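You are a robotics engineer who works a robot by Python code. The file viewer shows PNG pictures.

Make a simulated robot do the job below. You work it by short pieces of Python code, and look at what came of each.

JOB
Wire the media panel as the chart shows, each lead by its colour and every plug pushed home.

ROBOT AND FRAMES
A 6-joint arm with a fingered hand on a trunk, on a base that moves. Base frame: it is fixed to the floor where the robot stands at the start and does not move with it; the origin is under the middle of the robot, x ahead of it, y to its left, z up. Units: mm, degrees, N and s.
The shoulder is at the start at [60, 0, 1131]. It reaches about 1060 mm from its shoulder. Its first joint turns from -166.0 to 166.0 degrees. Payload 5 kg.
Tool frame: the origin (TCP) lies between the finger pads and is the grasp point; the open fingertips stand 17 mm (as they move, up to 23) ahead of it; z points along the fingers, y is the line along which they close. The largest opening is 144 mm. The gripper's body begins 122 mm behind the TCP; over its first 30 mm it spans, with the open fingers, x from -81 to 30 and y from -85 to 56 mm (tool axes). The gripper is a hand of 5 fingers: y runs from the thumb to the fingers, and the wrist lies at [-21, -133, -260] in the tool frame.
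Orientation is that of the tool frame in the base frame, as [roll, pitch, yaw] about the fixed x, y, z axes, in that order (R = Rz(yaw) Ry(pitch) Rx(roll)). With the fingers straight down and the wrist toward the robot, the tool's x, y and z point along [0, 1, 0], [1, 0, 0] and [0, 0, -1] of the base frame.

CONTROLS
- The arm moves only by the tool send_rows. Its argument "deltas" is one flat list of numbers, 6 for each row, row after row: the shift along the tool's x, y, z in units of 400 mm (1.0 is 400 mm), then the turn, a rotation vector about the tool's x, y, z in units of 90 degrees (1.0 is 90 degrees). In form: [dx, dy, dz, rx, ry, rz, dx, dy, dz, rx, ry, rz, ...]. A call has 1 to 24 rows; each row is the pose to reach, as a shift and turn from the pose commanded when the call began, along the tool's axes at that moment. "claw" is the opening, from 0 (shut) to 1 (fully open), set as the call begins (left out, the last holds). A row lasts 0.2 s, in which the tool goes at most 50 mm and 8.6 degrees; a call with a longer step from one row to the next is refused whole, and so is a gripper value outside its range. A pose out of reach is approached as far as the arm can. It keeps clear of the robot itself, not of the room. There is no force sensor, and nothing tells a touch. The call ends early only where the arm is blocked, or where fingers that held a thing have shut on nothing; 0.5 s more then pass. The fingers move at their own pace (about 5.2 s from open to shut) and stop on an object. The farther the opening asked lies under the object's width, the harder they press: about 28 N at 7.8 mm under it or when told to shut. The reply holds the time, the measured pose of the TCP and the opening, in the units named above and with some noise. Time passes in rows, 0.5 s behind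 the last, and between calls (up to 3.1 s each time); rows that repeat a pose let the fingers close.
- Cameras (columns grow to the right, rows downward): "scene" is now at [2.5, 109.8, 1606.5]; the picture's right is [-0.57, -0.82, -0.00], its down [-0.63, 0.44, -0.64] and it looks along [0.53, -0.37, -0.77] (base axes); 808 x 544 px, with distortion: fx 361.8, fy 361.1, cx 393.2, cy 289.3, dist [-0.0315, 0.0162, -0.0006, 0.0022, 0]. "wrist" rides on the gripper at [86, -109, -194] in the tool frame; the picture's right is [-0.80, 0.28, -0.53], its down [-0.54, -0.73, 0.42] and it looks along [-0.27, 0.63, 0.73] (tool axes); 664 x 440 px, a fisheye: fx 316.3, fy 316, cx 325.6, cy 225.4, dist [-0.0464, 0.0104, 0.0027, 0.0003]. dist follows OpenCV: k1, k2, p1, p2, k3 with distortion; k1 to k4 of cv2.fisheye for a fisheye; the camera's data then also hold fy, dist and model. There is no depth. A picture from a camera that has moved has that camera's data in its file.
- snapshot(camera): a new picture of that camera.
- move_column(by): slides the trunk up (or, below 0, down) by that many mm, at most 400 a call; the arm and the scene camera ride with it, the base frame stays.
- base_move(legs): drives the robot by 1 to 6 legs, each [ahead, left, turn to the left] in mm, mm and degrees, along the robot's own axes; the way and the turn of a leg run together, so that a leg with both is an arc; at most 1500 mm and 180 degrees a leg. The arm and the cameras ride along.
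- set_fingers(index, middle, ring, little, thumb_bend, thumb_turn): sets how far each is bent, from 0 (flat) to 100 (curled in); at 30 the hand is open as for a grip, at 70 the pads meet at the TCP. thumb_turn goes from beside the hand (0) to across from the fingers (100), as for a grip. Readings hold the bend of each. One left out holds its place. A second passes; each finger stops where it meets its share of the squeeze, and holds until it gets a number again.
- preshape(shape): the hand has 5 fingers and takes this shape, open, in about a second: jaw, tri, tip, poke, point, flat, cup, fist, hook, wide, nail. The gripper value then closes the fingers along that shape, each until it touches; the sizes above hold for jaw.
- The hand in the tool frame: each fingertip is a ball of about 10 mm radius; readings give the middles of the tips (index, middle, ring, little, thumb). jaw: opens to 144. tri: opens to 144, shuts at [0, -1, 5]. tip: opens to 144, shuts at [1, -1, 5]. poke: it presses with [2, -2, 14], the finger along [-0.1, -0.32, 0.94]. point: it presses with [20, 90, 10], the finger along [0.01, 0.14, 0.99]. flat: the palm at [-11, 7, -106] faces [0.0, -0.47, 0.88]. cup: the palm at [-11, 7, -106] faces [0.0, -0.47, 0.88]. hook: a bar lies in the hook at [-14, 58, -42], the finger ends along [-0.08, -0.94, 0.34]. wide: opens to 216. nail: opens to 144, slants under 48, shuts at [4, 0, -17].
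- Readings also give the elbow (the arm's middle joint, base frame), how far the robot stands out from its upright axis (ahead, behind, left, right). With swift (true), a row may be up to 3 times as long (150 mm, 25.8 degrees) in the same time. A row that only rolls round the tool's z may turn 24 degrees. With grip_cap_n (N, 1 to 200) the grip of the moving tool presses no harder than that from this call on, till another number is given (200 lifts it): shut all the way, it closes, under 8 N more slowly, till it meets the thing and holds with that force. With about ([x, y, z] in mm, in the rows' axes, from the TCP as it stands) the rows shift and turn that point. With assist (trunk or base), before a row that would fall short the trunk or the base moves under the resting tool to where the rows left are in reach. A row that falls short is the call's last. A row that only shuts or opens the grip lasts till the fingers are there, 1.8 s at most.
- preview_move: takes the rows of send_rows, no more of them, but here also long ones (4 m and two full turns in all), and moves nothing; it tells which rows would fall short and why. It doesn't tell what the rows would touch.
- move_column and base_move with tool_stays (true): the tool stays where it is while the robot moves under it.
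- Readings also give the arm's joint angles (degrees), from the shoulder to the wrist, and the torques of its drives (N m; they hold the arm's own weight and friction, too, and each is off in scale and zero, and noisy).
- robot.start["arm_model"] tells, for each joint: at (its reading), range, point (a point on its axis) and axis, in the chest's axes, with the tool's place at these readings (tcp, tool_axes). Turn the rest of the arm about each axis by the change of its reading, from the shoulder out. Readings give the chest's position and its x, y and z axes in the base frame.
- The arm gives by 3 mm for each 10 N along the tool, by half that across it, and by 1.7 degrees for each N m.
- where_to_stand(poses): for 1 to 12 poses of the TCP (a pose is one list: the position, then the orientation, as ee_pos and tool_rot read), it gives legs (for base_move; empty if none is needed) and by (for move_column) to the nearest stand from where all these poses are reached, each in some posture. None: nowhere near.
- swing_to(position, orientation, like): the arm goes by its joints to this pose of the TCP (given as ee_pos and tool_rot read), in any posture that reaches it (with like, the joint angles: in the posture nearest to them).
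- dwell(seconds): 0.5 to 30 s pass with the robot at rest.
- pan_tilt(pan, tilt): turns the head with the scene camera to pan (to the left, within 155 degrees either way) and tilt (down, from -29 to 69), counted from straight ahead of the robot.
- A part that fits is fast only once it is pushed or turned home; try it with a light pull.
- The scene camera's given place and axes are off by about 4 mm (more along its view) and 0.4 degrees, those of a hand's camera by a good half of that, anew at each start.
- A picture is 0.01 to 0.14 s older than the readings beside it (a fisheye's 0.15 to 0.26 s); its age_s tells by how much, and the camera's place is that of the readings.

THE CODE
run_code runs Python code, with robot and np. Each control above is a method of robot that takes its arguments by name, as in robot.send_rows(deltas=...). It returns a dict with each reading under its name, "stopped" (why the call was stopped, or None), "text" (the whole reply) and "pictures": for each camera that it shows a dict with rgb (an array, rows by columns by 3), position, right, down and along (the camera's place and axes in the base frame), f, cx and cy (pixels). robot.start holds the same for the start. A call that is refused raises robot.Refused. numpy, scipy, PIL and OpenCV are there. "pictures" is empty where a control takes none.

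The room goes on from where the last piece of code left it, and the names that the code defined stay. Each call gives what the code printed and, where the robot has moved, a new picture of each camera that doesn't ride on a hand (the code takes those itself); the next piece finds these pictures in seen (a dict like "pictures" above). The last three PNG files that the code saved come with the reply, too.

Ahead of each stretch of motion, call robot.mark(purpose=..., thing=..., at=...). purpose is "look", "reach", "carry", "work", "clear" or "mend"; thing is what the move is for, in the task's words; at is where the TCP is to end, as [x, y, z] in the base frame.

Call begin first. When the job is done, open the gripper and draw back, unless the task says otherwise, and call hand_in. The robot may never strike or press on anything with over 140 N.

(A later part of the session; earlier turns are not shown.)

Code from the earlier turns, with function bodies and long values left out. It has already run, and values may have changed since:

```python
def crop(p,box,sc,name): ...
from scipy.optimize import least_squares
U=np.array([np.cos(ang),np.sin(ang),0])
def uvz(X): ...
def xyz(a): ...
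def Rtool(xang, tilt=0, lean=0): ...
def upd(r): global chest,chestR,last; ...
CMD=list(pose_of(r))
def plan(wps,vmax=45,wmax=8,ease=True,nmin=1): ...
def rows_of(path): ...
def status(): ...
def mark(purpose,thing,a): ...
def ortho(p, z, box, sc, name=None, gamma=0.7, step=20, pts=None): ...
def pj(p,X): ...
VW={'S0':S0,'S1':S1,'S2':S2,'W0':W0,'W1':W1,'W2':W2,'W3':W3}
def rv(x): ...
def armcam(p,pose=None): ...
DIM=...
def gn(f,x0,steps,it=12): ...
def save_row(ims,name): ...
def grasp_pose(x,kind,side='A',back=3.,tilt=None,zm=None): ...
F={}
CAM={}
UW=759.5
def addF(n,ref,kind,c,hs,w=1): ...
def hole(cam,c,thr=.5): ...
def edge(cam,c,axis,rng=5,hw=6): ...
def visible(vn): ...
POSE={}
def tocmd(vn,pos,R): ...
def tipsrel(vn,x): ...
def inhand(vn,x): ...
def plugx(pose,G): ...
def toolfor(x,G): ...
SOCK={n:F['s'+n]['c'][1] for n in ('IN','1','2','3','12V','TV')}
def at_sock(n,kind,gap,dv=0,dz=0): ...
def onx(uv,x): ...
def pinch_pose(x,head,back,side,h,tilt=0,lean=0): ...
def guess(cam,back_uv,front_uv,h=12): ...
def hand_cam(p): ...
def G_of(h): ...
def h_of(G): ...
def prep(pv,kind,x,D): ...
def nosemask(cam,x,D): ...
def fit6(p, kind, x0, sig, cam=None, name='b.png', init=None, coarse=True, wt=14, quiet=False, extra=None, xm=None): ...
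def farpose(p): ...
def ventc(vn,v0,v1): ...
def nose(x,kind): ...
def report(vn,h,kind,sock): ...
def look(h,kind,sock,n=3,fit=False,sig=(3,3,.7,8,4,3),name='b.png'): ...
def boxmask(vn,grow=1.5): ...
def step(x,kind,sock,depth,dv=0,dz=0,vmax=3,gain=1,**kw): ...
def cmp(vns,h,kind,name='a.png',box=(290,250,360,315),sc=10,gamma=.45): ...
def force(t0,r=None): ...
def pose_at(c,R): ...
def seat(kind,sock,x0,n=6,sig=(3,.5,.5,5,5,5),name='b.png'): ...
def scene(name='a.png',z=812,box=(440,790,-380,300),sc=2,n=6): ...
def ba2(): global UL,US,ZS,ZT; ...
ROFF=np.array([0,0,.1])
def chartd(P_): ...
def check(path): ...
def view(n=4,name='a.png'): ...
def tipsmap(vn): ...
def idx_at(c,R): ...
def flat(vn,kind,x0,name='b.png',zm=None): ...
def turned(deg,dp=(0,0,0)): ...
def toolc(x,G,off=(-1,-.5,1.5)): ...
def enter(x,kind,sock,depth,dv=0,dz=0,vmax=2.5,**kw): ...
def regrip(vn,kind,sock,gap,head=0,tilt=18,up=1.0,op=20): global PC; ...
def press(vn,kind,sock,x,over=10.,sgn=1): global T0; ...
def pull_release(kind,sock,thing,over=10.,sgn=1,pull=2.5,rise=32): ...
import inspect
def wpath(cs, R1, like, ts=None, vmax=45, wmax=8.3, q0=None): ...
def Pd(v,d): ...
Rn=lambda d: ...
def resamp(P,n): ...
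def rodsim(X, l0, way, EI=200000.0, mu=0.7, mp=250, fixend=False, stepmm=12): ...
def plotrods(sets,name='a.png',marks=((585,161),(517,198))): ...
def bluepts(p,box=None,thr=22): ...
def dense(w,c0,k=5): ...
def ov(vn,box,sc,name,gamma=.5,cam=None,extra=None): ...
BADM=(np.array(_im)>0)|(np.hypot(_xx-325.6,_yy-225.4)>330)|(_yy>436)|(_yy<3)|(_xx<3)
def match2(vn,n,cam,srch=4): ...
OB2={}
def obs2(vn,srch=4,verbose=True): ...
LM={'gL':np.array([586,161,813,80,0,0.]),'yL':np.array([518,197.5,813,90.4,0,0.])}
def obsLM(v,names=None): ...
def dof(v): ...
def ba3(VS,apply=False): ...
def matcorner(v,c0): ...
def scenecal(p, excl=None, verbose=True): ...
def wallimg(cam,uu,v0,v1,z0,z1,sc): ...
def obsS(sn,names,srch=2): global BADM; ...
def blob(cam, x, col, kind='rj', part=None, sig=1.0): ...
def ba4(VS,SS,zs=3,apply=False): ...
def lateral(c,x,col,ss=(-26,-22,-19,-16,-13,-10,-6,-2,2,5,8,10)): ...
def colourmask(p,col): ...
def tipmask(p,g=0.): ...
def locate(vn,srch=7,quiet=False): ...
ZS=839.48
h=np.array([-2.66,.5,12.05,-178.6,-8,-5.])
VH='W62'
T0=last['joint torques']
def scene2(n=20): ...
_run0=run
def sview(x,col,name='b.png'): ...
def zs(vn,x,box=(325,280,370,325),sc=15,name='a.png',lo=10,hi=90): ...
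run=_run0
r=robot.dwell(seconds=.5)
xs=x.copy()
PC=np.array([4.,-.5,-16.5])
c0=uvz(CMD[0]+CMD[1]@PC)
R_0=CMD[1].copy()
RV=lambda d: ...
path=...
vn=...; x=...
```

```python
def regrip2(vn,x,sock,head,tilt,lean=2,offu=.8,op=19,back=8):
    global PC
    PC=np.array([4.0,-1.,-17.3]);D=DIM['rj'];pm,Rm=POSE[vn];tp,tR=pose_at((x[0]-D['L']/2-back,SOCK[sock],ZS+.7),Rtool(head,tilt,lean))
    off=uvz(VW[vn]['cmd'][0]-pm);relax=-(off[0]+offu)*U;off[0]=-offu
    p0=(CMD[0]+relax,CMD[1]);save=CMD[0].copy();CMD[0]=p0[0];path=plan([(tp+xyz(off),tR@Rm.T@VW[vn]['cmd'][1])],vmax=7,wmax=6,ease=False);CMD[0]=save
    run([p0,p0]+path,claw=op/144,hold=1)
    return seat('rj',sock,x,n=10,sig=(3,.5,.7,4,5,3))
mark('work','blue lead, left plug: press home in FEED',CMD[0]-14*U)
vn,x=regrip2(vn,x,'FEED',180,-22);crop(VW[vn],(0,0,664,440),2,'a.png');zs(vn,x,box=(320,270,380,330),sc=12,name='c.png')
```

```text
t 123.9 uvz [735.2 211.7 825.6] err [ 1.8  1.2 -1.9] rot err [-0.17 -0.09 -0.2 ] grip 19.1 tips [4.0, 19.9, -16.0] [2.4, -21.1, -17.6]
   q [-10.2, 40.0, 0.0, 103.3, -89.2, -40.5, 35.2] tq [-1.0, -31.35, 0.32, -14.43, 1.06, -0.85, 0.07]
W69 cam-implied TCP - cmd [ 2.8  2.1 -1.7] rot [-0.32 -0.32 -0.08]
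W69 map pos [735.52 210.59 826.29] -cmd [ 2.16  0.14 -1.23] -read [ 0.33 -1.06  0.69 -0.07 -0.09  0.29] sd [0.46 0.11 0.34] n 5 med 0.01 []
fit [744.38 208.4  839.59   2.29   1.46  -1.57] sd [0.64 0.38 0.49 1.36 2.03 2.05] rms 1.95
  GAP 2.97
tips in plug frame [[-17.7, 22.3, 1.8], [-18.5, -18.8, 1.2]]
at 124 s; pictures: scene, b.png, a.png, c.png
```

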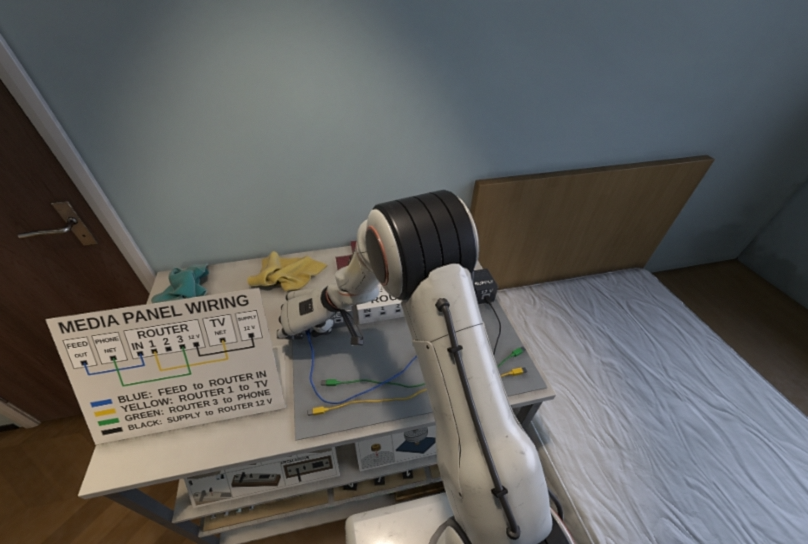

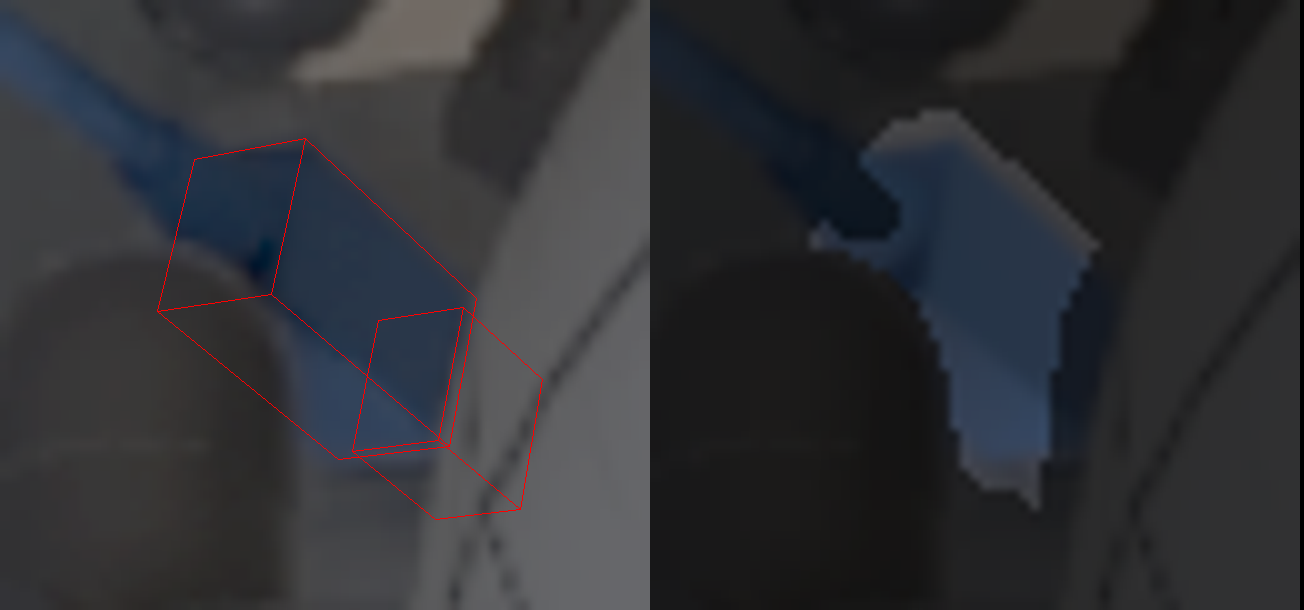

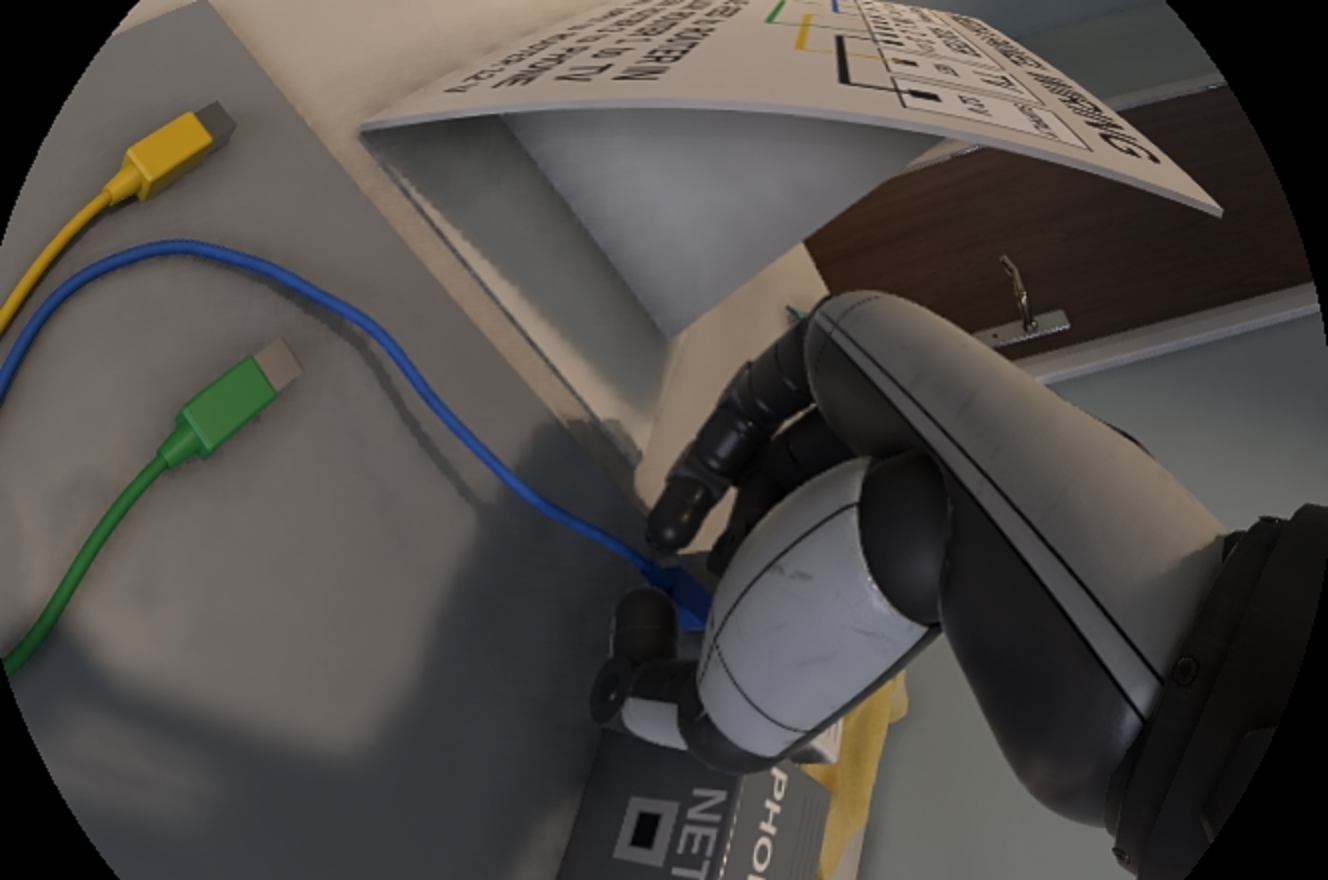

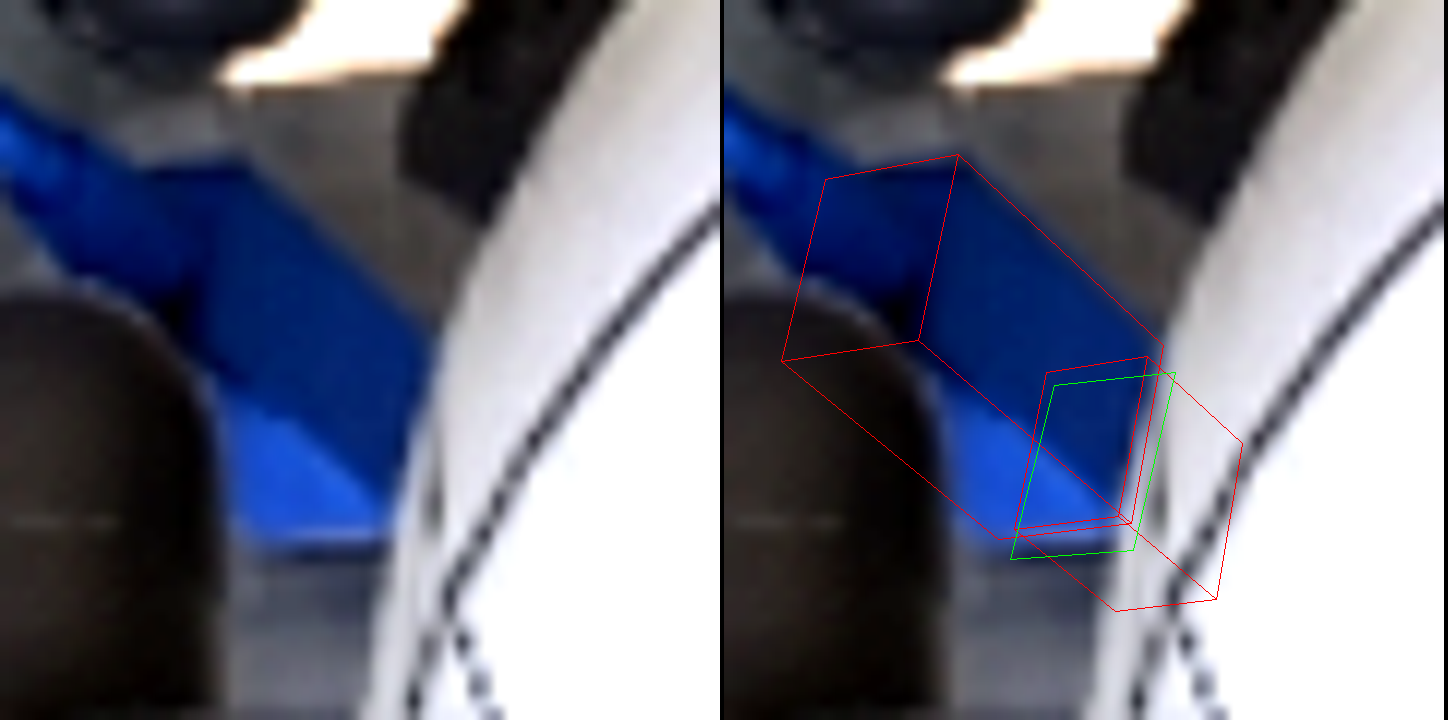

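```python
def press2(vn,sock,x,over=11.,sgn=1):
    global T0
    D=DIM['rj'];t=tipsmap(vn).mean(0);d=np.array([x[0]-D['L']/2-8-t[0],SOCK[sock]-t[1],x[2]+.5-t[2]]);d[1:]*=.7;print('adjust',d)
    T0=last['joint torques'];p1=(CMD[0]+xyz(d),CMD[1])
    run([p1,p1],claw=0,grip_cap_n=200);print('F',force(T0))
    tr=UW-x[0]-D['L']/2-1
    run(plan([(CMD[0]+xyz((tr+over,sgn*.16*over,0)),CMD[1])],vmax=3,ease=False),hold=1);print('F',force(T0))
    return seat('rj',sock,at_sock(sock,'rj',1-D['nl']),n=12,sig=(3,.3,.3,3,3,3))
mark('work','blue lead, left plug: press home in FEED',CMD[0]+1*U)
vp=vn;vn,x=press2(vn,'FEED',x,sgn=-.5);zs(vn,x,box=(320,270,380,330),sc=12,name='c.png')
```

```text
adjust [-1.97 -0.63 -0.36]
t 124.8 uvz [731.7 210.2 826.2] err [ 0.3  0.4 -1. ] rot err [-0.08  0.01 -0.16] grip 2.6 tips [5.0, 11.4, -15.4] [3.6, -13.8, -17.5]
   q [-10.1, 39.8, 0.0, 103.9, -88.7, -40.6, 34.5] tq [-1.06, -32.07, 0.1, -14.38, 1.18, -0.57, -0.04]
F [ 0.96  0.16 -0.48]
t 126.3 uvz [738.9 211.1 824. ] err [-5.5  2.2 -3.2] rot err [-0.45 -0.09  0.29] grip 3.3 tips [4.7, 9.0, -16.6] [4.1, -11.4, -18.9]
   q [-10.0, 40.9, 0.0, 102.1, -89.9, -40.9, 35.6] tq [5.3, -37.58, 0.14, -24.31, 2.44, 2.54, -0.73]
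F [18.07 -3.54  1.08]
W70 cam-implied TCP - cmd [-5.7  3.1 -3.9] rot [-0.49 -0.26  0.46]
W70 map pos [736.61 210.3  823.58] -cmd [-7.75  1.36 -3.59] -read [-2.26 -0.83 -0.42 -0.   -0.14  0.31] sd [0.47 0.11 0.34] n 5 med 0.02 []
fit [747.31 208.61 839.55  -1.49  -1.2   -1.13] sd [0.65 0.28 0.28 2.18 2.07 2.21] rms 1.95
  GAP 0.04
tips in plug frame [[-21.6, 9.6, -2.3], [-21.3, -10.9, -1.1]]
at 126 s; pictures: scene, b.png, c.png
```

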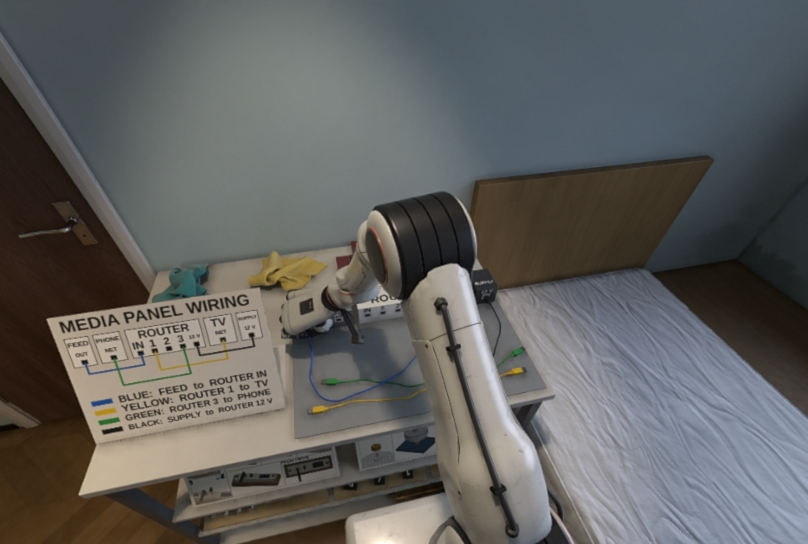

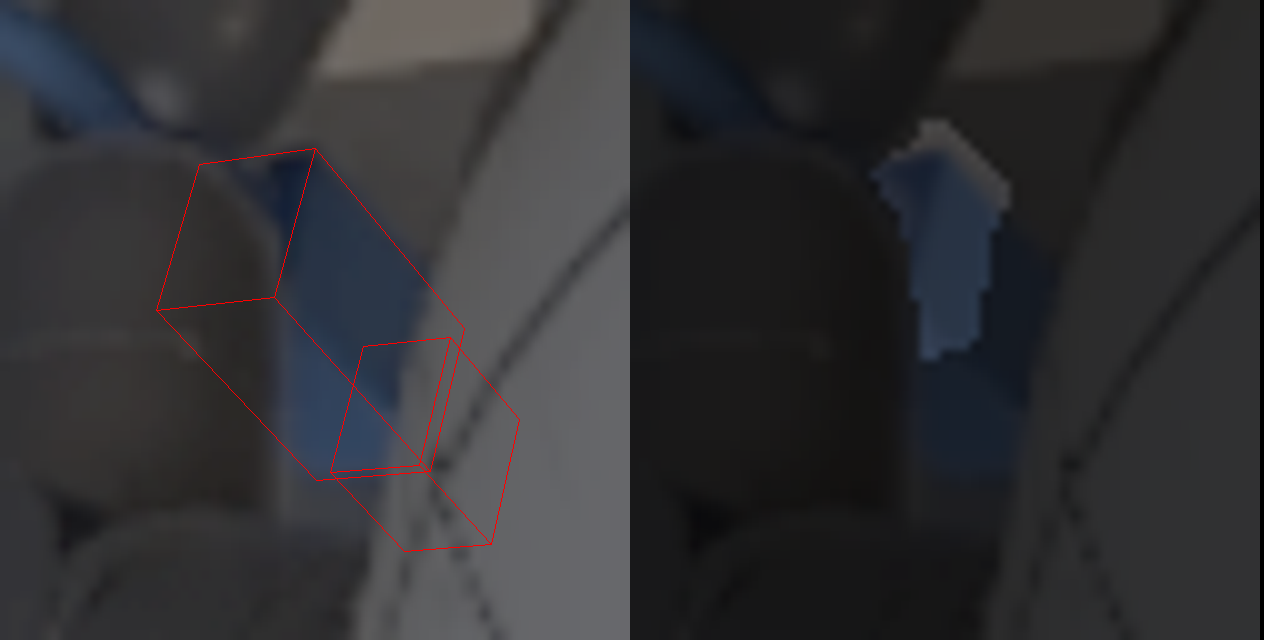

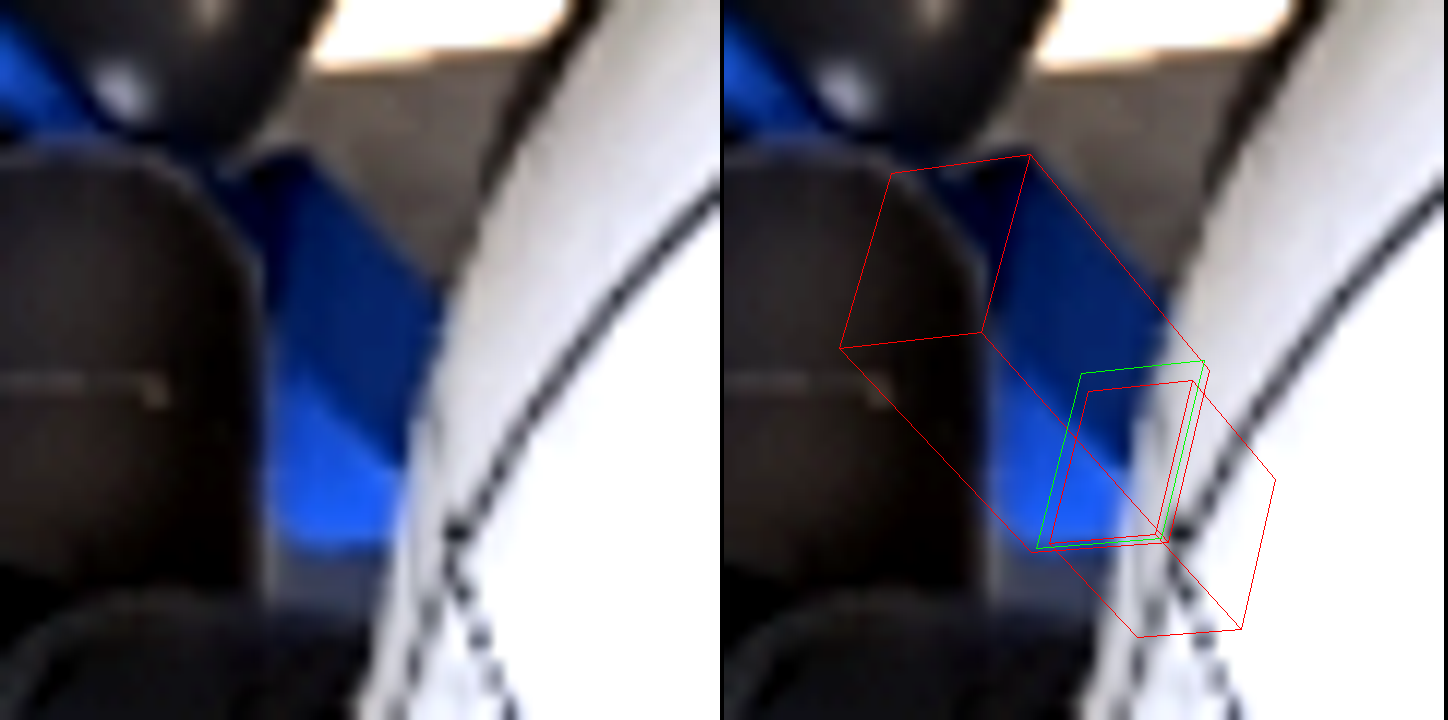

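```python
def pull2(sock,thing,back=12.,dv=0):
    mark('work',thing+': light pull check',CMD[0]-back*U)
    run(plan([(CMD[0]+xyz((-back,dv,0)),CMD[1])],vmax=4.5,ease=False),hold=2);print('F',force(T0))
    return seat('rj',sock,at_sock(sock,'rj',.5-DIM['rj']['nl']),n=12,sig=(3,.3,.3,3,3,3))
vn,x=pull2('FEED','blue lead, left plug',12.3,.9);zs(vn,x,box=(320,270,380,330),sc=12,name='c.png');c=scene('a.png')
```

```text
t 127.4 uvz [736.7 210.5 825.7] err [ 4.6  0.6 -1.5] rot err [-0.26 -0.09 -0.24] grip 1.3 tips [4.7, 9.0, -16.6] [3.1, -12.2, -19.2]
   q [-10.0, 40.0, 0.0, 103.3, -89.1, -40.6, 35.0] tq [-1.63, -31.86, -0.14, -12.54, 0.67, -1.66, 0.24]
F [-5.63 -1.18  3.43]
W71 cam-implied TCP - cmd [ 4.1  0.8 -2.1] rot [-0.39 -0.22 -0.05]
W71 map pos [734.61 208.67 825.8 ] -cmd [ 2.55 -1.17 -1.37] -read [-2.05 -1.8   0.1  -0.05 -0.17  0.5 ] sd [0.48 0.12 0.35] n 5 med 0.02 []
fit [748.47 208.7  839.64  -2.34  -1.6   -1.19] sd [0.48 0.27 0.28 2.03 1.83 1.89] rms 2.25
  GAP -1.12
tips in plug frame [[-24.8, 7.5, -0.5], [-23.5, -13.8, 1.3]]
at 127 s; pictures: scene, b.png, c.png, a.png
```

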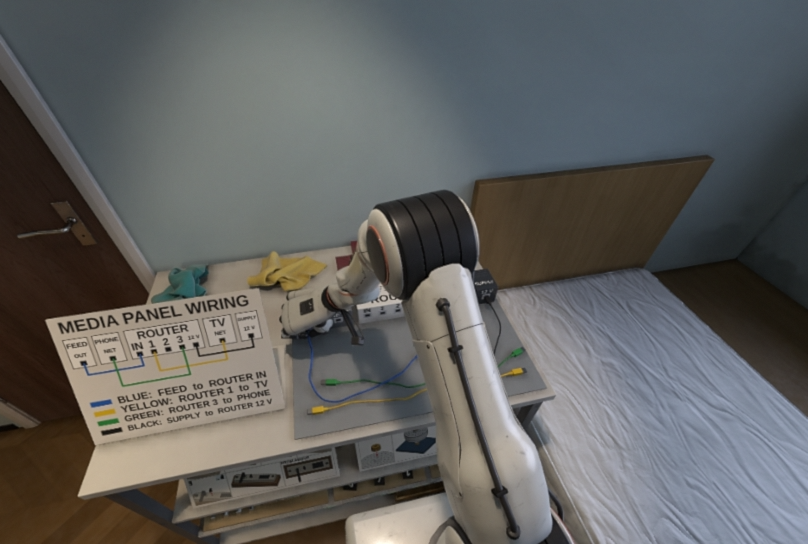

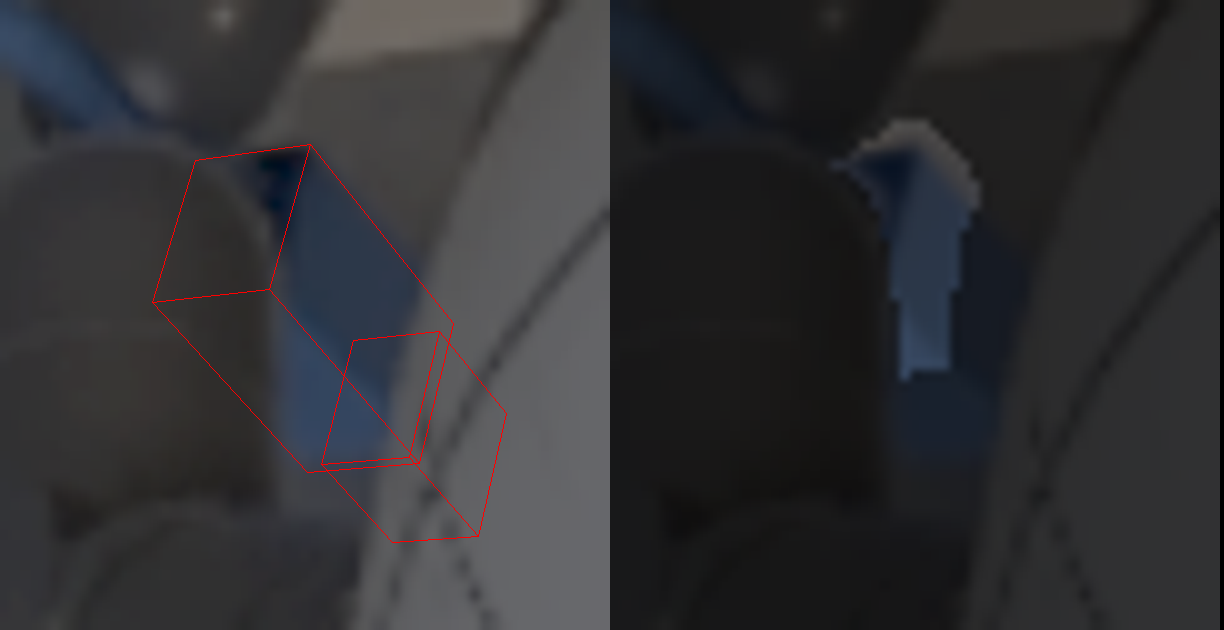

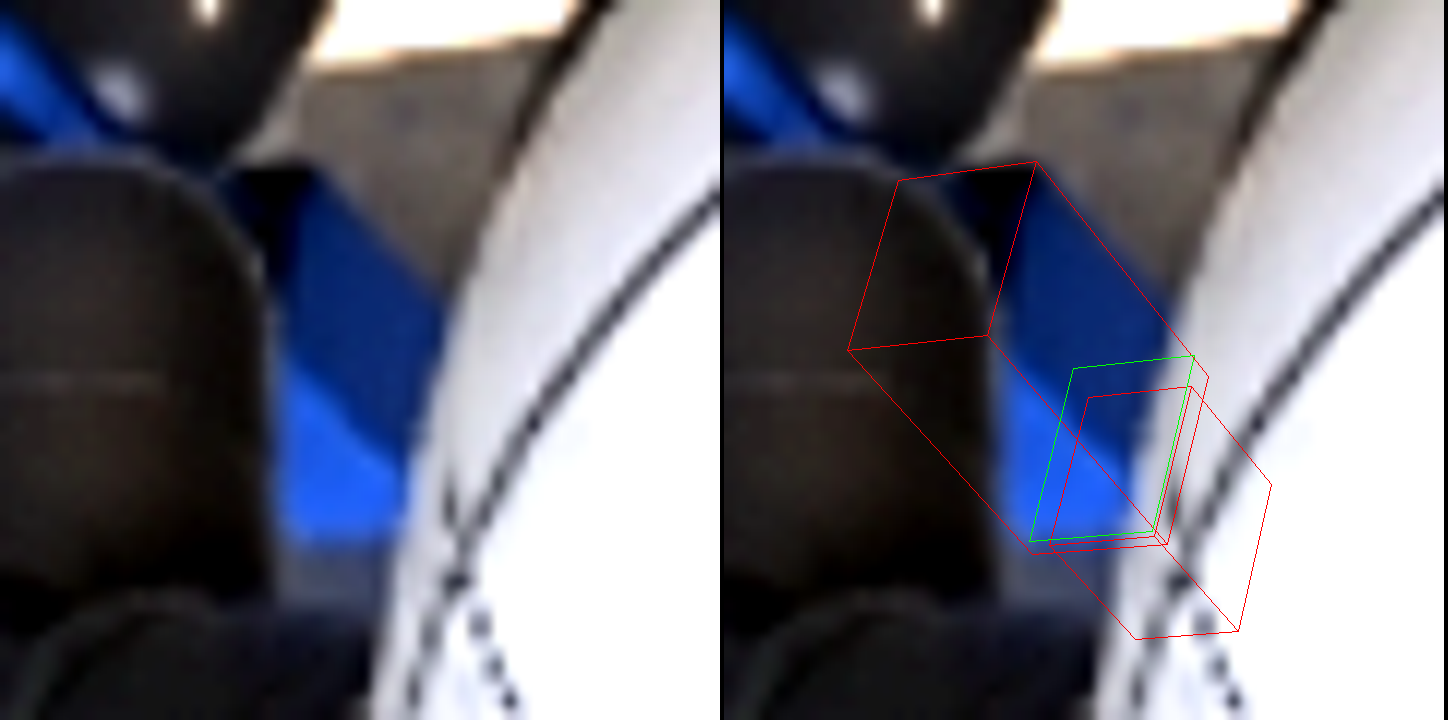

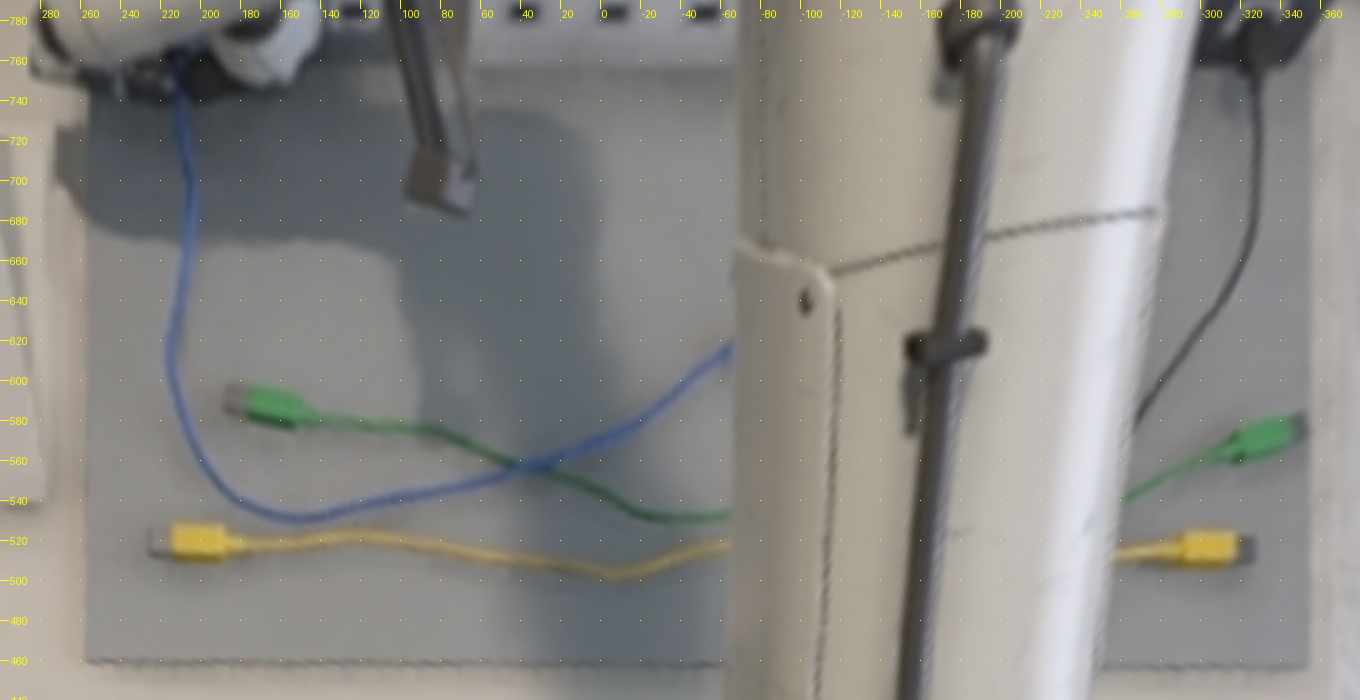

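```python
PC=np.array([3.6,-.5,-17.2]);HIDDEN={'s12V','sFEED'}
def release_rows(relax=(2,0,0),rise=26):
    p0=CMD[0]+xyz(relax);R_=CMD[1]
    return [(CMD[0]+xyz(relax)*.6,R_),(p0,R_),(p0+xyz((-1,0,3)),R_),(p0+xyz((-4,0,12)),R_),(p0+xyz((-8,0,rise)),R_)]
def chain(pre,fn):
    s=(CMD[0].copy(),CMD[1].copy());CMD[0],CMD[1]=pre[-1][0].copy(),pre[-1][1].copy()
    try: return fn()
    finally: CMD[0],CMD[1]=s
pre=release_rows()
path,QQ=chain(pre,lambda:wpath([(700,160,895),(670,50,905),(630,-60,890),(622,-76,852)],Rtool(-55,0,2.5),[0,40,0,90,-60,100,115],ts=[.15,.45,.82,1]))
path=pre+path;print(check(path))
for (p_,R_),q in list(zip(path[5:],QQ))[::3]: print(uvz(p_+R_@PC).round(0),uvz(R_[:,2]).round(2),q.round(0))
r=robot.preview_move(deltas=rows_of(path[:22]));print(r['text'][:100])
```

```text
rows 36 end q [ -5.  45.   0.  90. -48.  97. 129.] err 0.0 max dq 4.9 min |q6| 2 chart clearance arm/cam/hand [106. 121.  47.]
8.065154230418546e-12
[715. 204. 871.] [ 0.36  0.02 -0.93] [-10.  34.   0. 107. -91. -40.  39.]
[704. 173. 891.] [ 0.27 -0.09 -0.96] [-10.  27.   0. 115. -87. -26.  48.]
[693. 136. 899.] [ 0.14 -0.13 -0.98] [-11.  22.   0. 120. -82. -12.  58.]
[683.  96. 903.] [ 0.02 -0.12 -0.99] [-12.  19.   0. 123. -77.   3.  68.]
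[672.  58. 905.] [-0.05 -0.07 -1.  ] [-12.  18.   0. 124. -73.  18.  77.]
[661.  22. 904.] [-0.08 -0.   -1.  ] [-12.  18.   0. 124. -68.  32.  87.]
[648. -13. 901.] [-0.07  0.05 -1.  ] [-12.  20.   0. 121. -64.  46.  96.]
[637. -43. 896.] [-0.04  0.07 -1.  ] [-11.  24.   0. 116. -60.  60. 105.]
[629. -62. 889.] [-0.01  0.05 -1.  ] [ -9.  29.   0. 108. -56.  74. 114.]
[624. -72. 871.] [-0.01  0.01 -1.  ] [ -7.  38.   0.  99. -51.  87. 123.]
[622. -76. 852.] [-0.04 -0.03 -1.  ] [ -5.  45.   0.  90. -48.  97. 129.]
every row is in reach
fingertips at the last pose, as now bent (base frame): [[631.0, -213.0, 902.0]
at 127 s; pictures: scene
```

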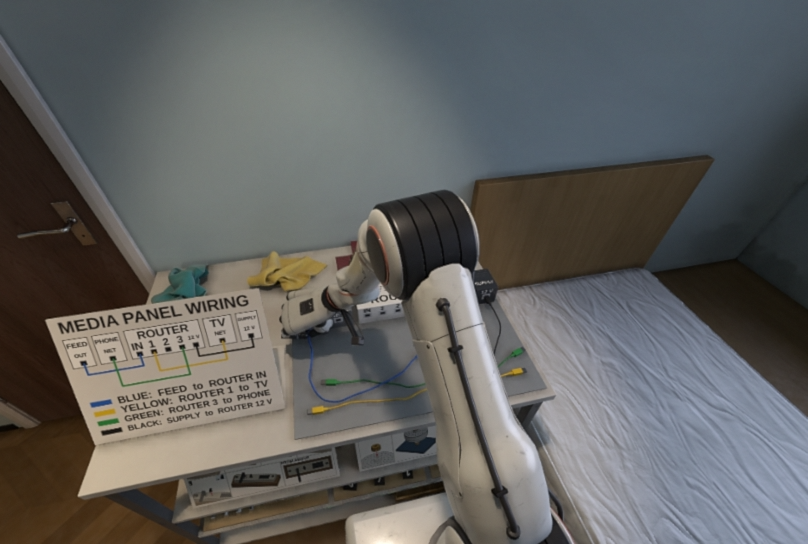

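```python
mark('clear','blue lead, left plug',path[7][0]);r=run(path[:8],claw=23/144)
mark('reach','blue lead, right plug',pose_at((622,-76,816),Rtool(-55))[0])
if not r['stopped']: r=run(path[8:22])
if not r['stopped'] and abs(np.array(last['joint angles'])-QQ[16]).max()<15:
    run(path[22:],hold=1)
    vn=view(6,'a.png');c=scene('c.png')
```

```text
t 129.5 uvz [718.9 184.  866.6] err [ 2.5  1.1 -3.1] rot err [-0.07  0.23 -0.29] grip 25.0 tips [3.5, 22.2, -16.1] [3.0, -22.9, -17.5]
   q [-10.3, 30.5, 0.0, 111.4, -88.5, -30.6, 45.9] tq [-1.61, -29.37, 0.24, -15.85, 0.92, -0.55, -0.07]
t 132.7 uvz [654.8   9.2 884.9] err [ 1.5  2.2 -1.4] rot err [ 0.15 -0.18 -0.06] grip 24.9 tips [3.5, 22.2, -16.1] [3.0, -22.9, -17.5]
   q [-12.7, 19.3, 0.0, 122.1, -67.1, 36.8, 90.2] tq [-1.25, -23.79, 0.5, -14.7, -1.31, 0.32, -0.08]
t 135.7 uvz [619.4 -72.  834.7] err [ 0.5  1.8 -0.1] rot err [-0.5   0.02 -0.1 ] grip 24.9 tips [3.5, 22.2, -16.1] [3.0, -22.9, -17.5]
   q [-5.3, 45.4, 0.0, 89.6, -48.5, 97.4, 130.0] tq [-0.98, -32.32, 0.0, -12.07, -1.02, 1.52, -0.11]
W72 cam-implied TCP - cmd [ 0.7  0.4 -0.6] rot [-0.45 -0.03  0.09]
W72 no map features
at 136 s; pictures: scene, a.png, c.png
```

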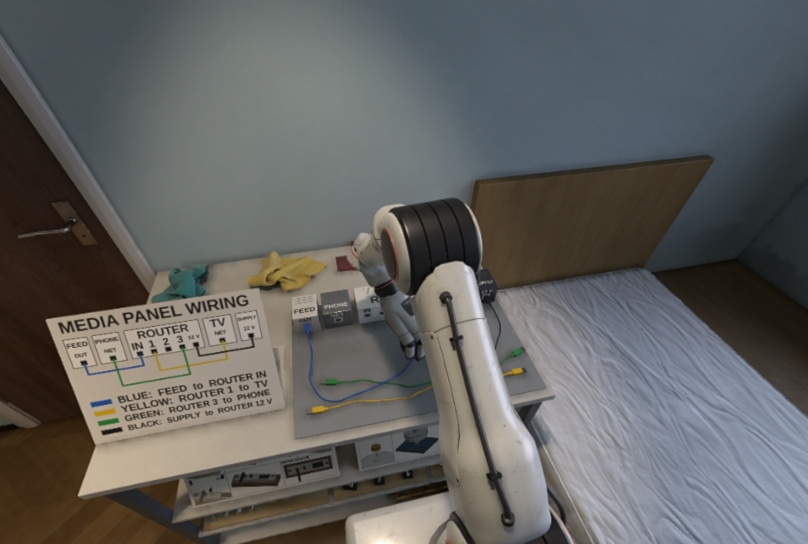

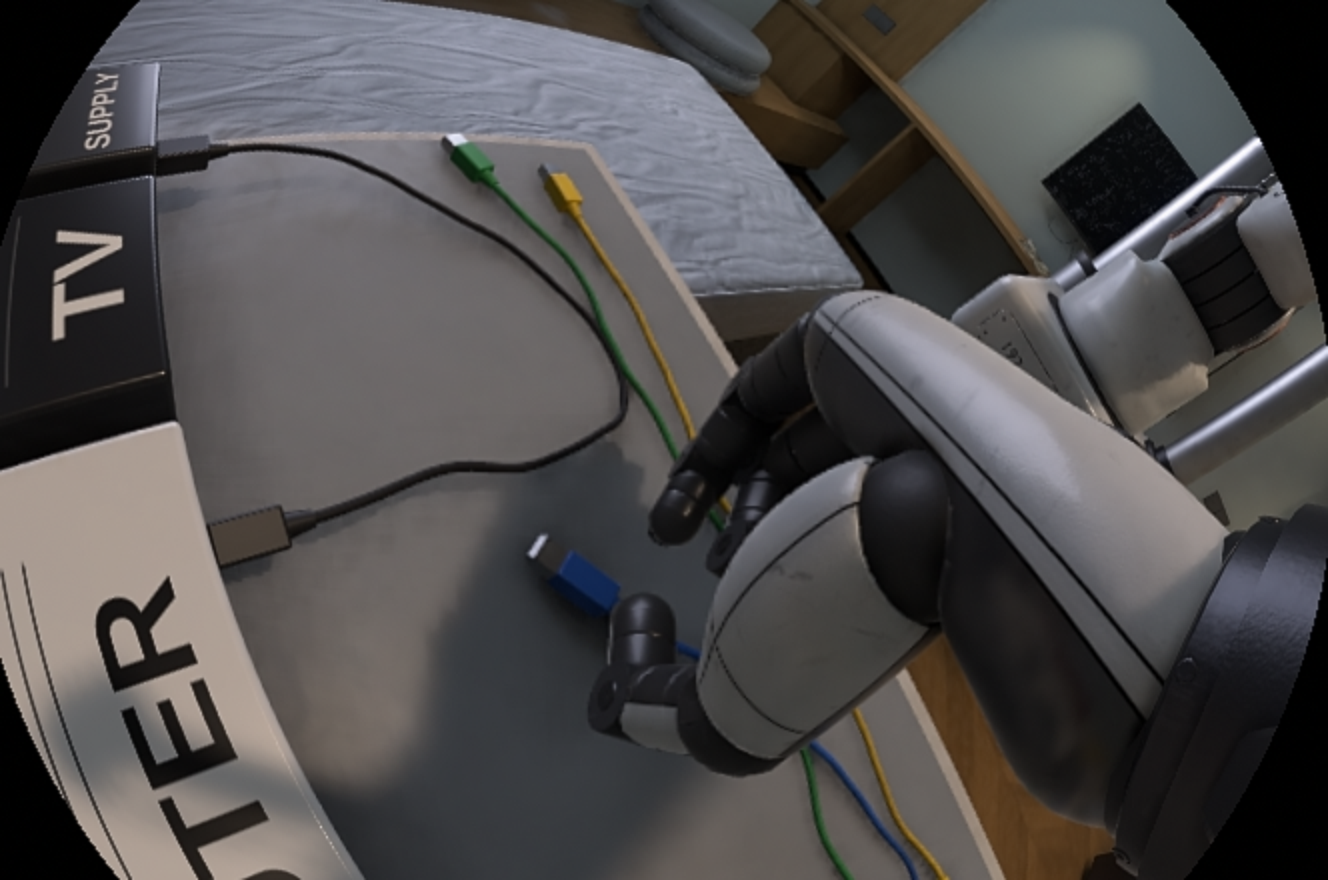

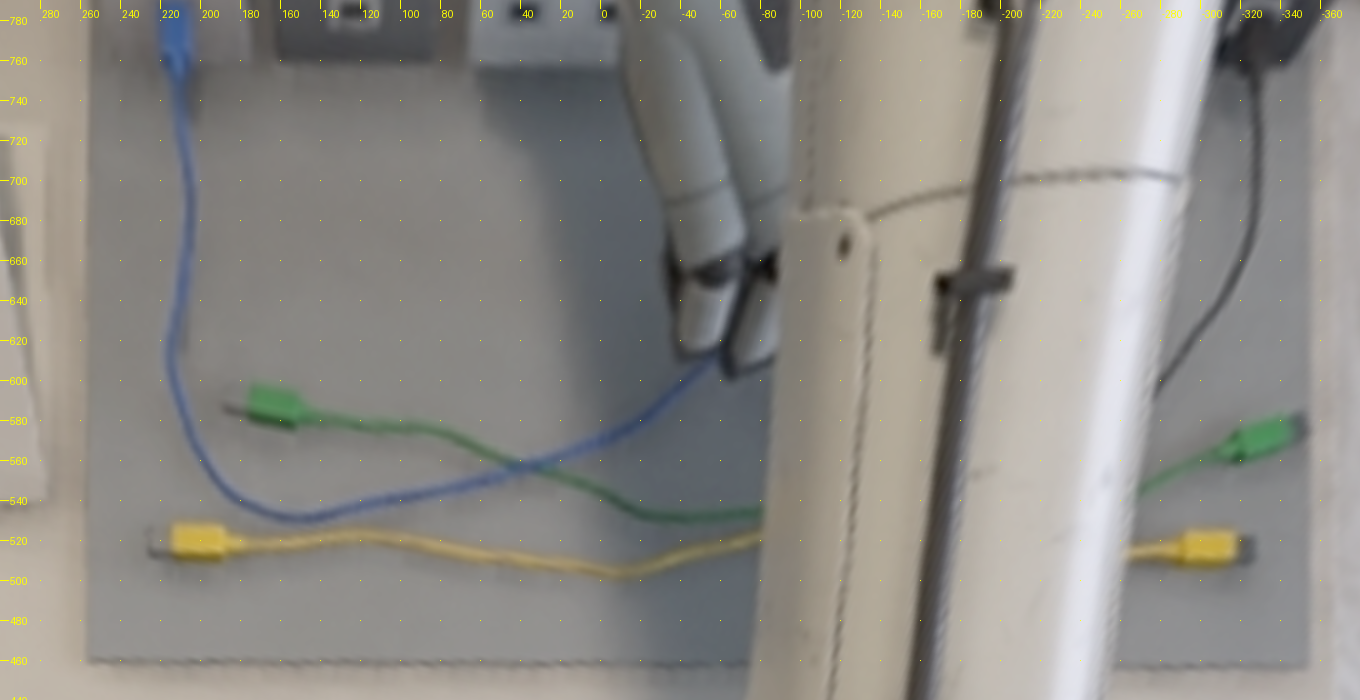

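```python
ov(vn,(0,0,220,440),3,'a.png',gamma=.8)
src=inspect.getsource(match2).replace(".38*a.max(2)+3",".4*a.max(2)+10");exec(src)
obs2(vn,12)
```

```text
W72 [('tT', 0.97, [6.9, -11.3]), ('tV', 0.96, [7.6, -10.2]), ('SU', 0.94, [10.8, -8.0])]
at 136 s; pictures: a.png
```

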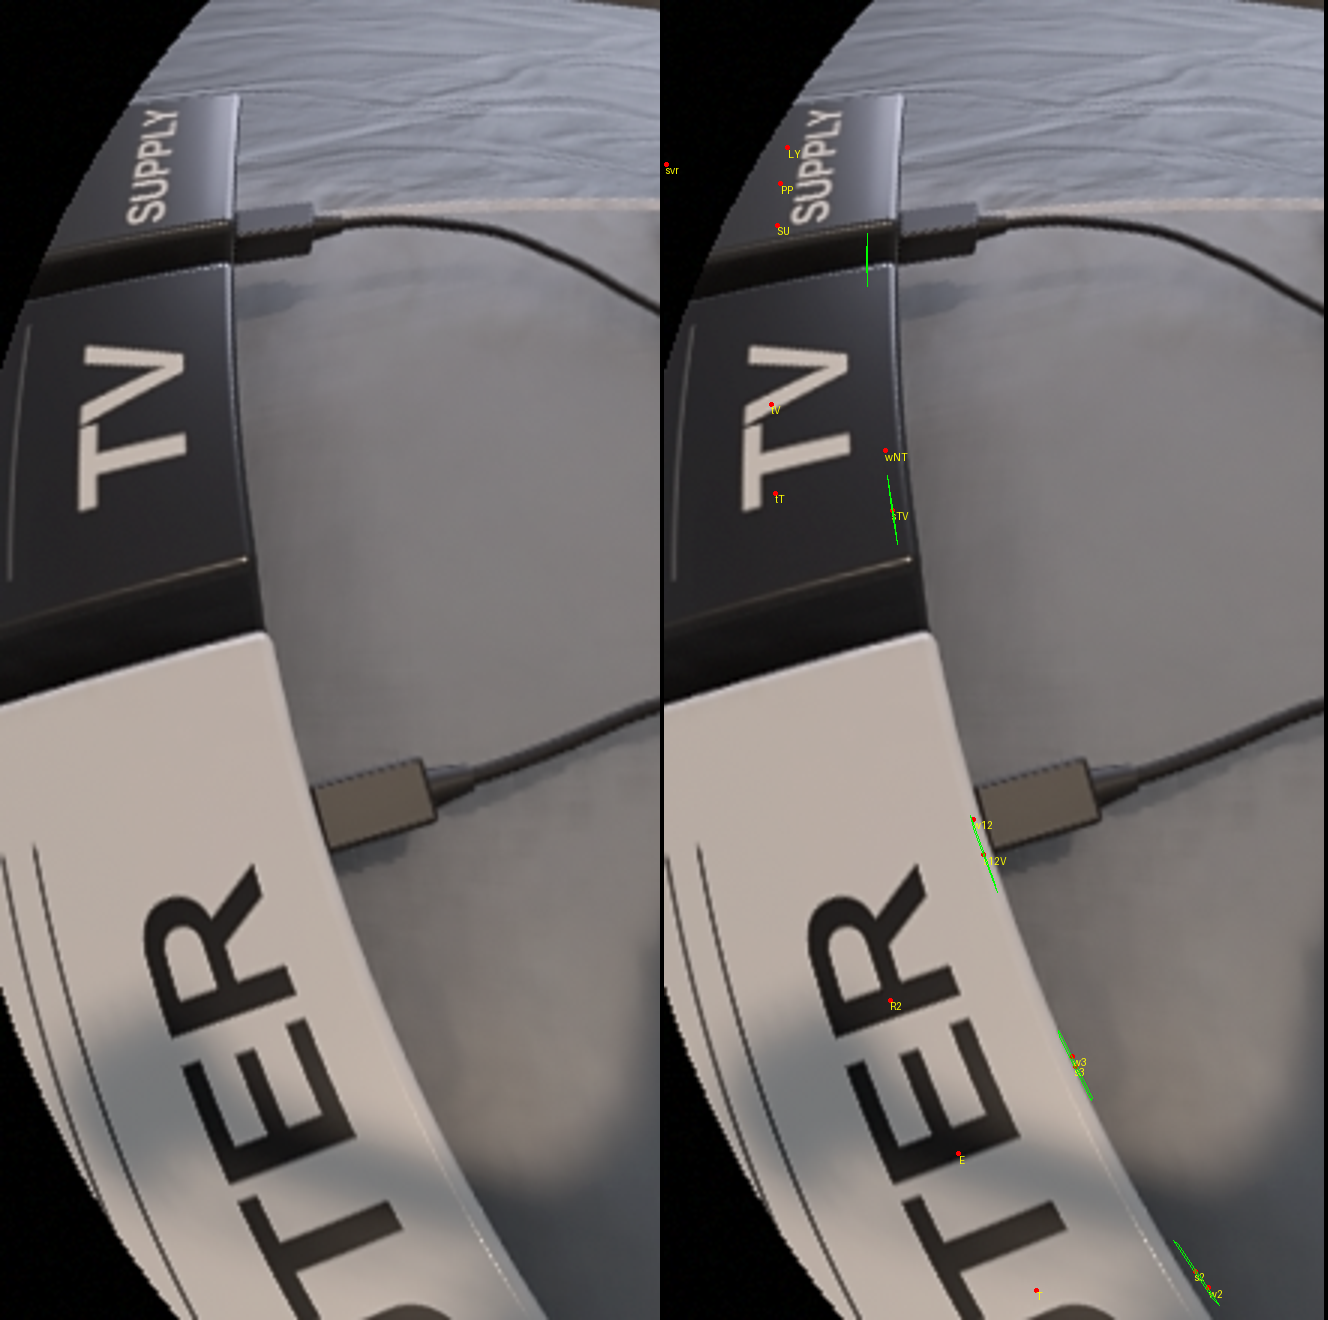

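```python
def locate(vn,srch=7,quiet=False,loose=False):
    p=VW[vn];d=np.r_[0.5,-1,0,ROFF];k_=8 if loose else 1
    for s_ in((22,5,2) if loose else (srch,2)):
        CAM[vn]=armcam(p,Pd(vn,d));obs2(vn,s_,False);OB2.pop((vn,'mc'),None)
        uv=pj(CAM[vn],xyz([LM['mc'][:3]+a for a in([0,0,0],[50,0,0],[0,-50,0])])).astype(int)
        if s_==2 and ((uv>12)&(uv<[650,428])).all() and not BADM[uv[:,1],uv[:,0]].any(): OB2[vn,'mc']=(pj(CAM[vn],xyz([matcorner(vn,LM['mc'][:3])]))[0],np.eye(2)/.3,1)
        ns=[k[1] for k in OB2 if k[0]==vn and (s_<20 or OB2[k][2]>.9)]
        if len(ns)<3 and not loose: return locate(vn,srch,quiet,True)
        if not ns: print(vn,'no map features');POSE[vn]=Pd(vn,d);return POSE[vn]
        X=xyz([F[n]['c'] if n in F else LM[n][:3] for n in ns]);ob=np.array([OB2[vn,n][0] for n in ns]);W=np.array([OB2[vn,n][1] for n in ns])
        f=lambda d:np.r_[np.einsum('nij,nj->ni',W,pj(armcam(p,Pd(vn,d)),X)-ob).ravel(),(d[:3]-[.5,-1,0])/2/k_**.5,(d[3:]-ROFF)/[.25,.25,.6]/k_]
        s=least_squares(f,d,loss='soft_l1');s=least_squares(f,s.x,loss='cauchy',f_scale=2);d=s.x
    POSE[vn]=Pd(vn,d);CAM[vn]=armcam(p,POSE[vn]);e=pj(CAM[vn],X)-ob;sd=np.sqrt(np.diag(np.linalg.pinv(s.jac.T@s.jac)))
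    if not quiet: print(vn,'LOOSE' if loose else '','map pos',uvz(POSE[vn][0]),'-cmd',uvz(POSE[vn][0]-p['cmd'][0]),'-read',d,'sd',sd[:3],'n',len(ns),'med',np.median(abs(e)).round(2),[n for n,a in zip(ns,e) if abs(a).max()>.7])
    return POSE[vn]
exec(src.replace("-12)","-26)").replace("+12","+26"))
locate(vn,loose=True)
x=flat(vn,'rj',guess(CAM[vn],(308,296),(283,279),10));print(fit6(VW[vn],'rj',x,[3,3,3,5,5,8],cam=CAM[vn],name=None))
ortho(CAM[vn],812,(440,790,-380,60),2.5,'a.png')
xgR=flat(vn,'rj',[573,-329,813,-73,0,0],name=None);xyR=flat(vn,'rj',[519,-303,813,-91,0,0],name=None)
```

```text
W72 LOOSE map pos [618.74 -72.51 835.62] -cmd [-0.17  1.26  0.78] -read [-0.69 -0.52  0.92  0.6  -0.41  2.76] sd [0.87 0.07 4.03] n 8 med 0.05 []
fit [626.42 -82.71 813.   -61.01   0.     0.  ] sd [0.12 0.1  0.51] rms 2.3
tips in plug frame [[-6.0, -22.6, 39.5], [-13.3, 21.9, 39.3]]
fit [625.47 -84.5  810.28 -56.35   8.87  -1.83] sd [0.46 0.2  0.73 0.61 0.86 1.33] rms 2.1
[625.47 -84.5  810.28 -56.35   8.87  -1.83]
fit [ 573.56 -327.39  813.    -71.99    0.      0.  ] sd [0.14 0.18 0.68] rms 2.47
tips in plug frame [[-217.9, 102.6, 39.5], [-233.5, 144.9, 39.3]]
fit [ 519.7  -299.87  813.    -89.28    0.      0.  ] sd [0.17 0.25 0.78] rms 2.46
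tips in plug frame [[-210.4, 86.7, 39.5], [-237.9, 122.5, 39.3]]
at 136 s; pictures: b.png, a.png
```

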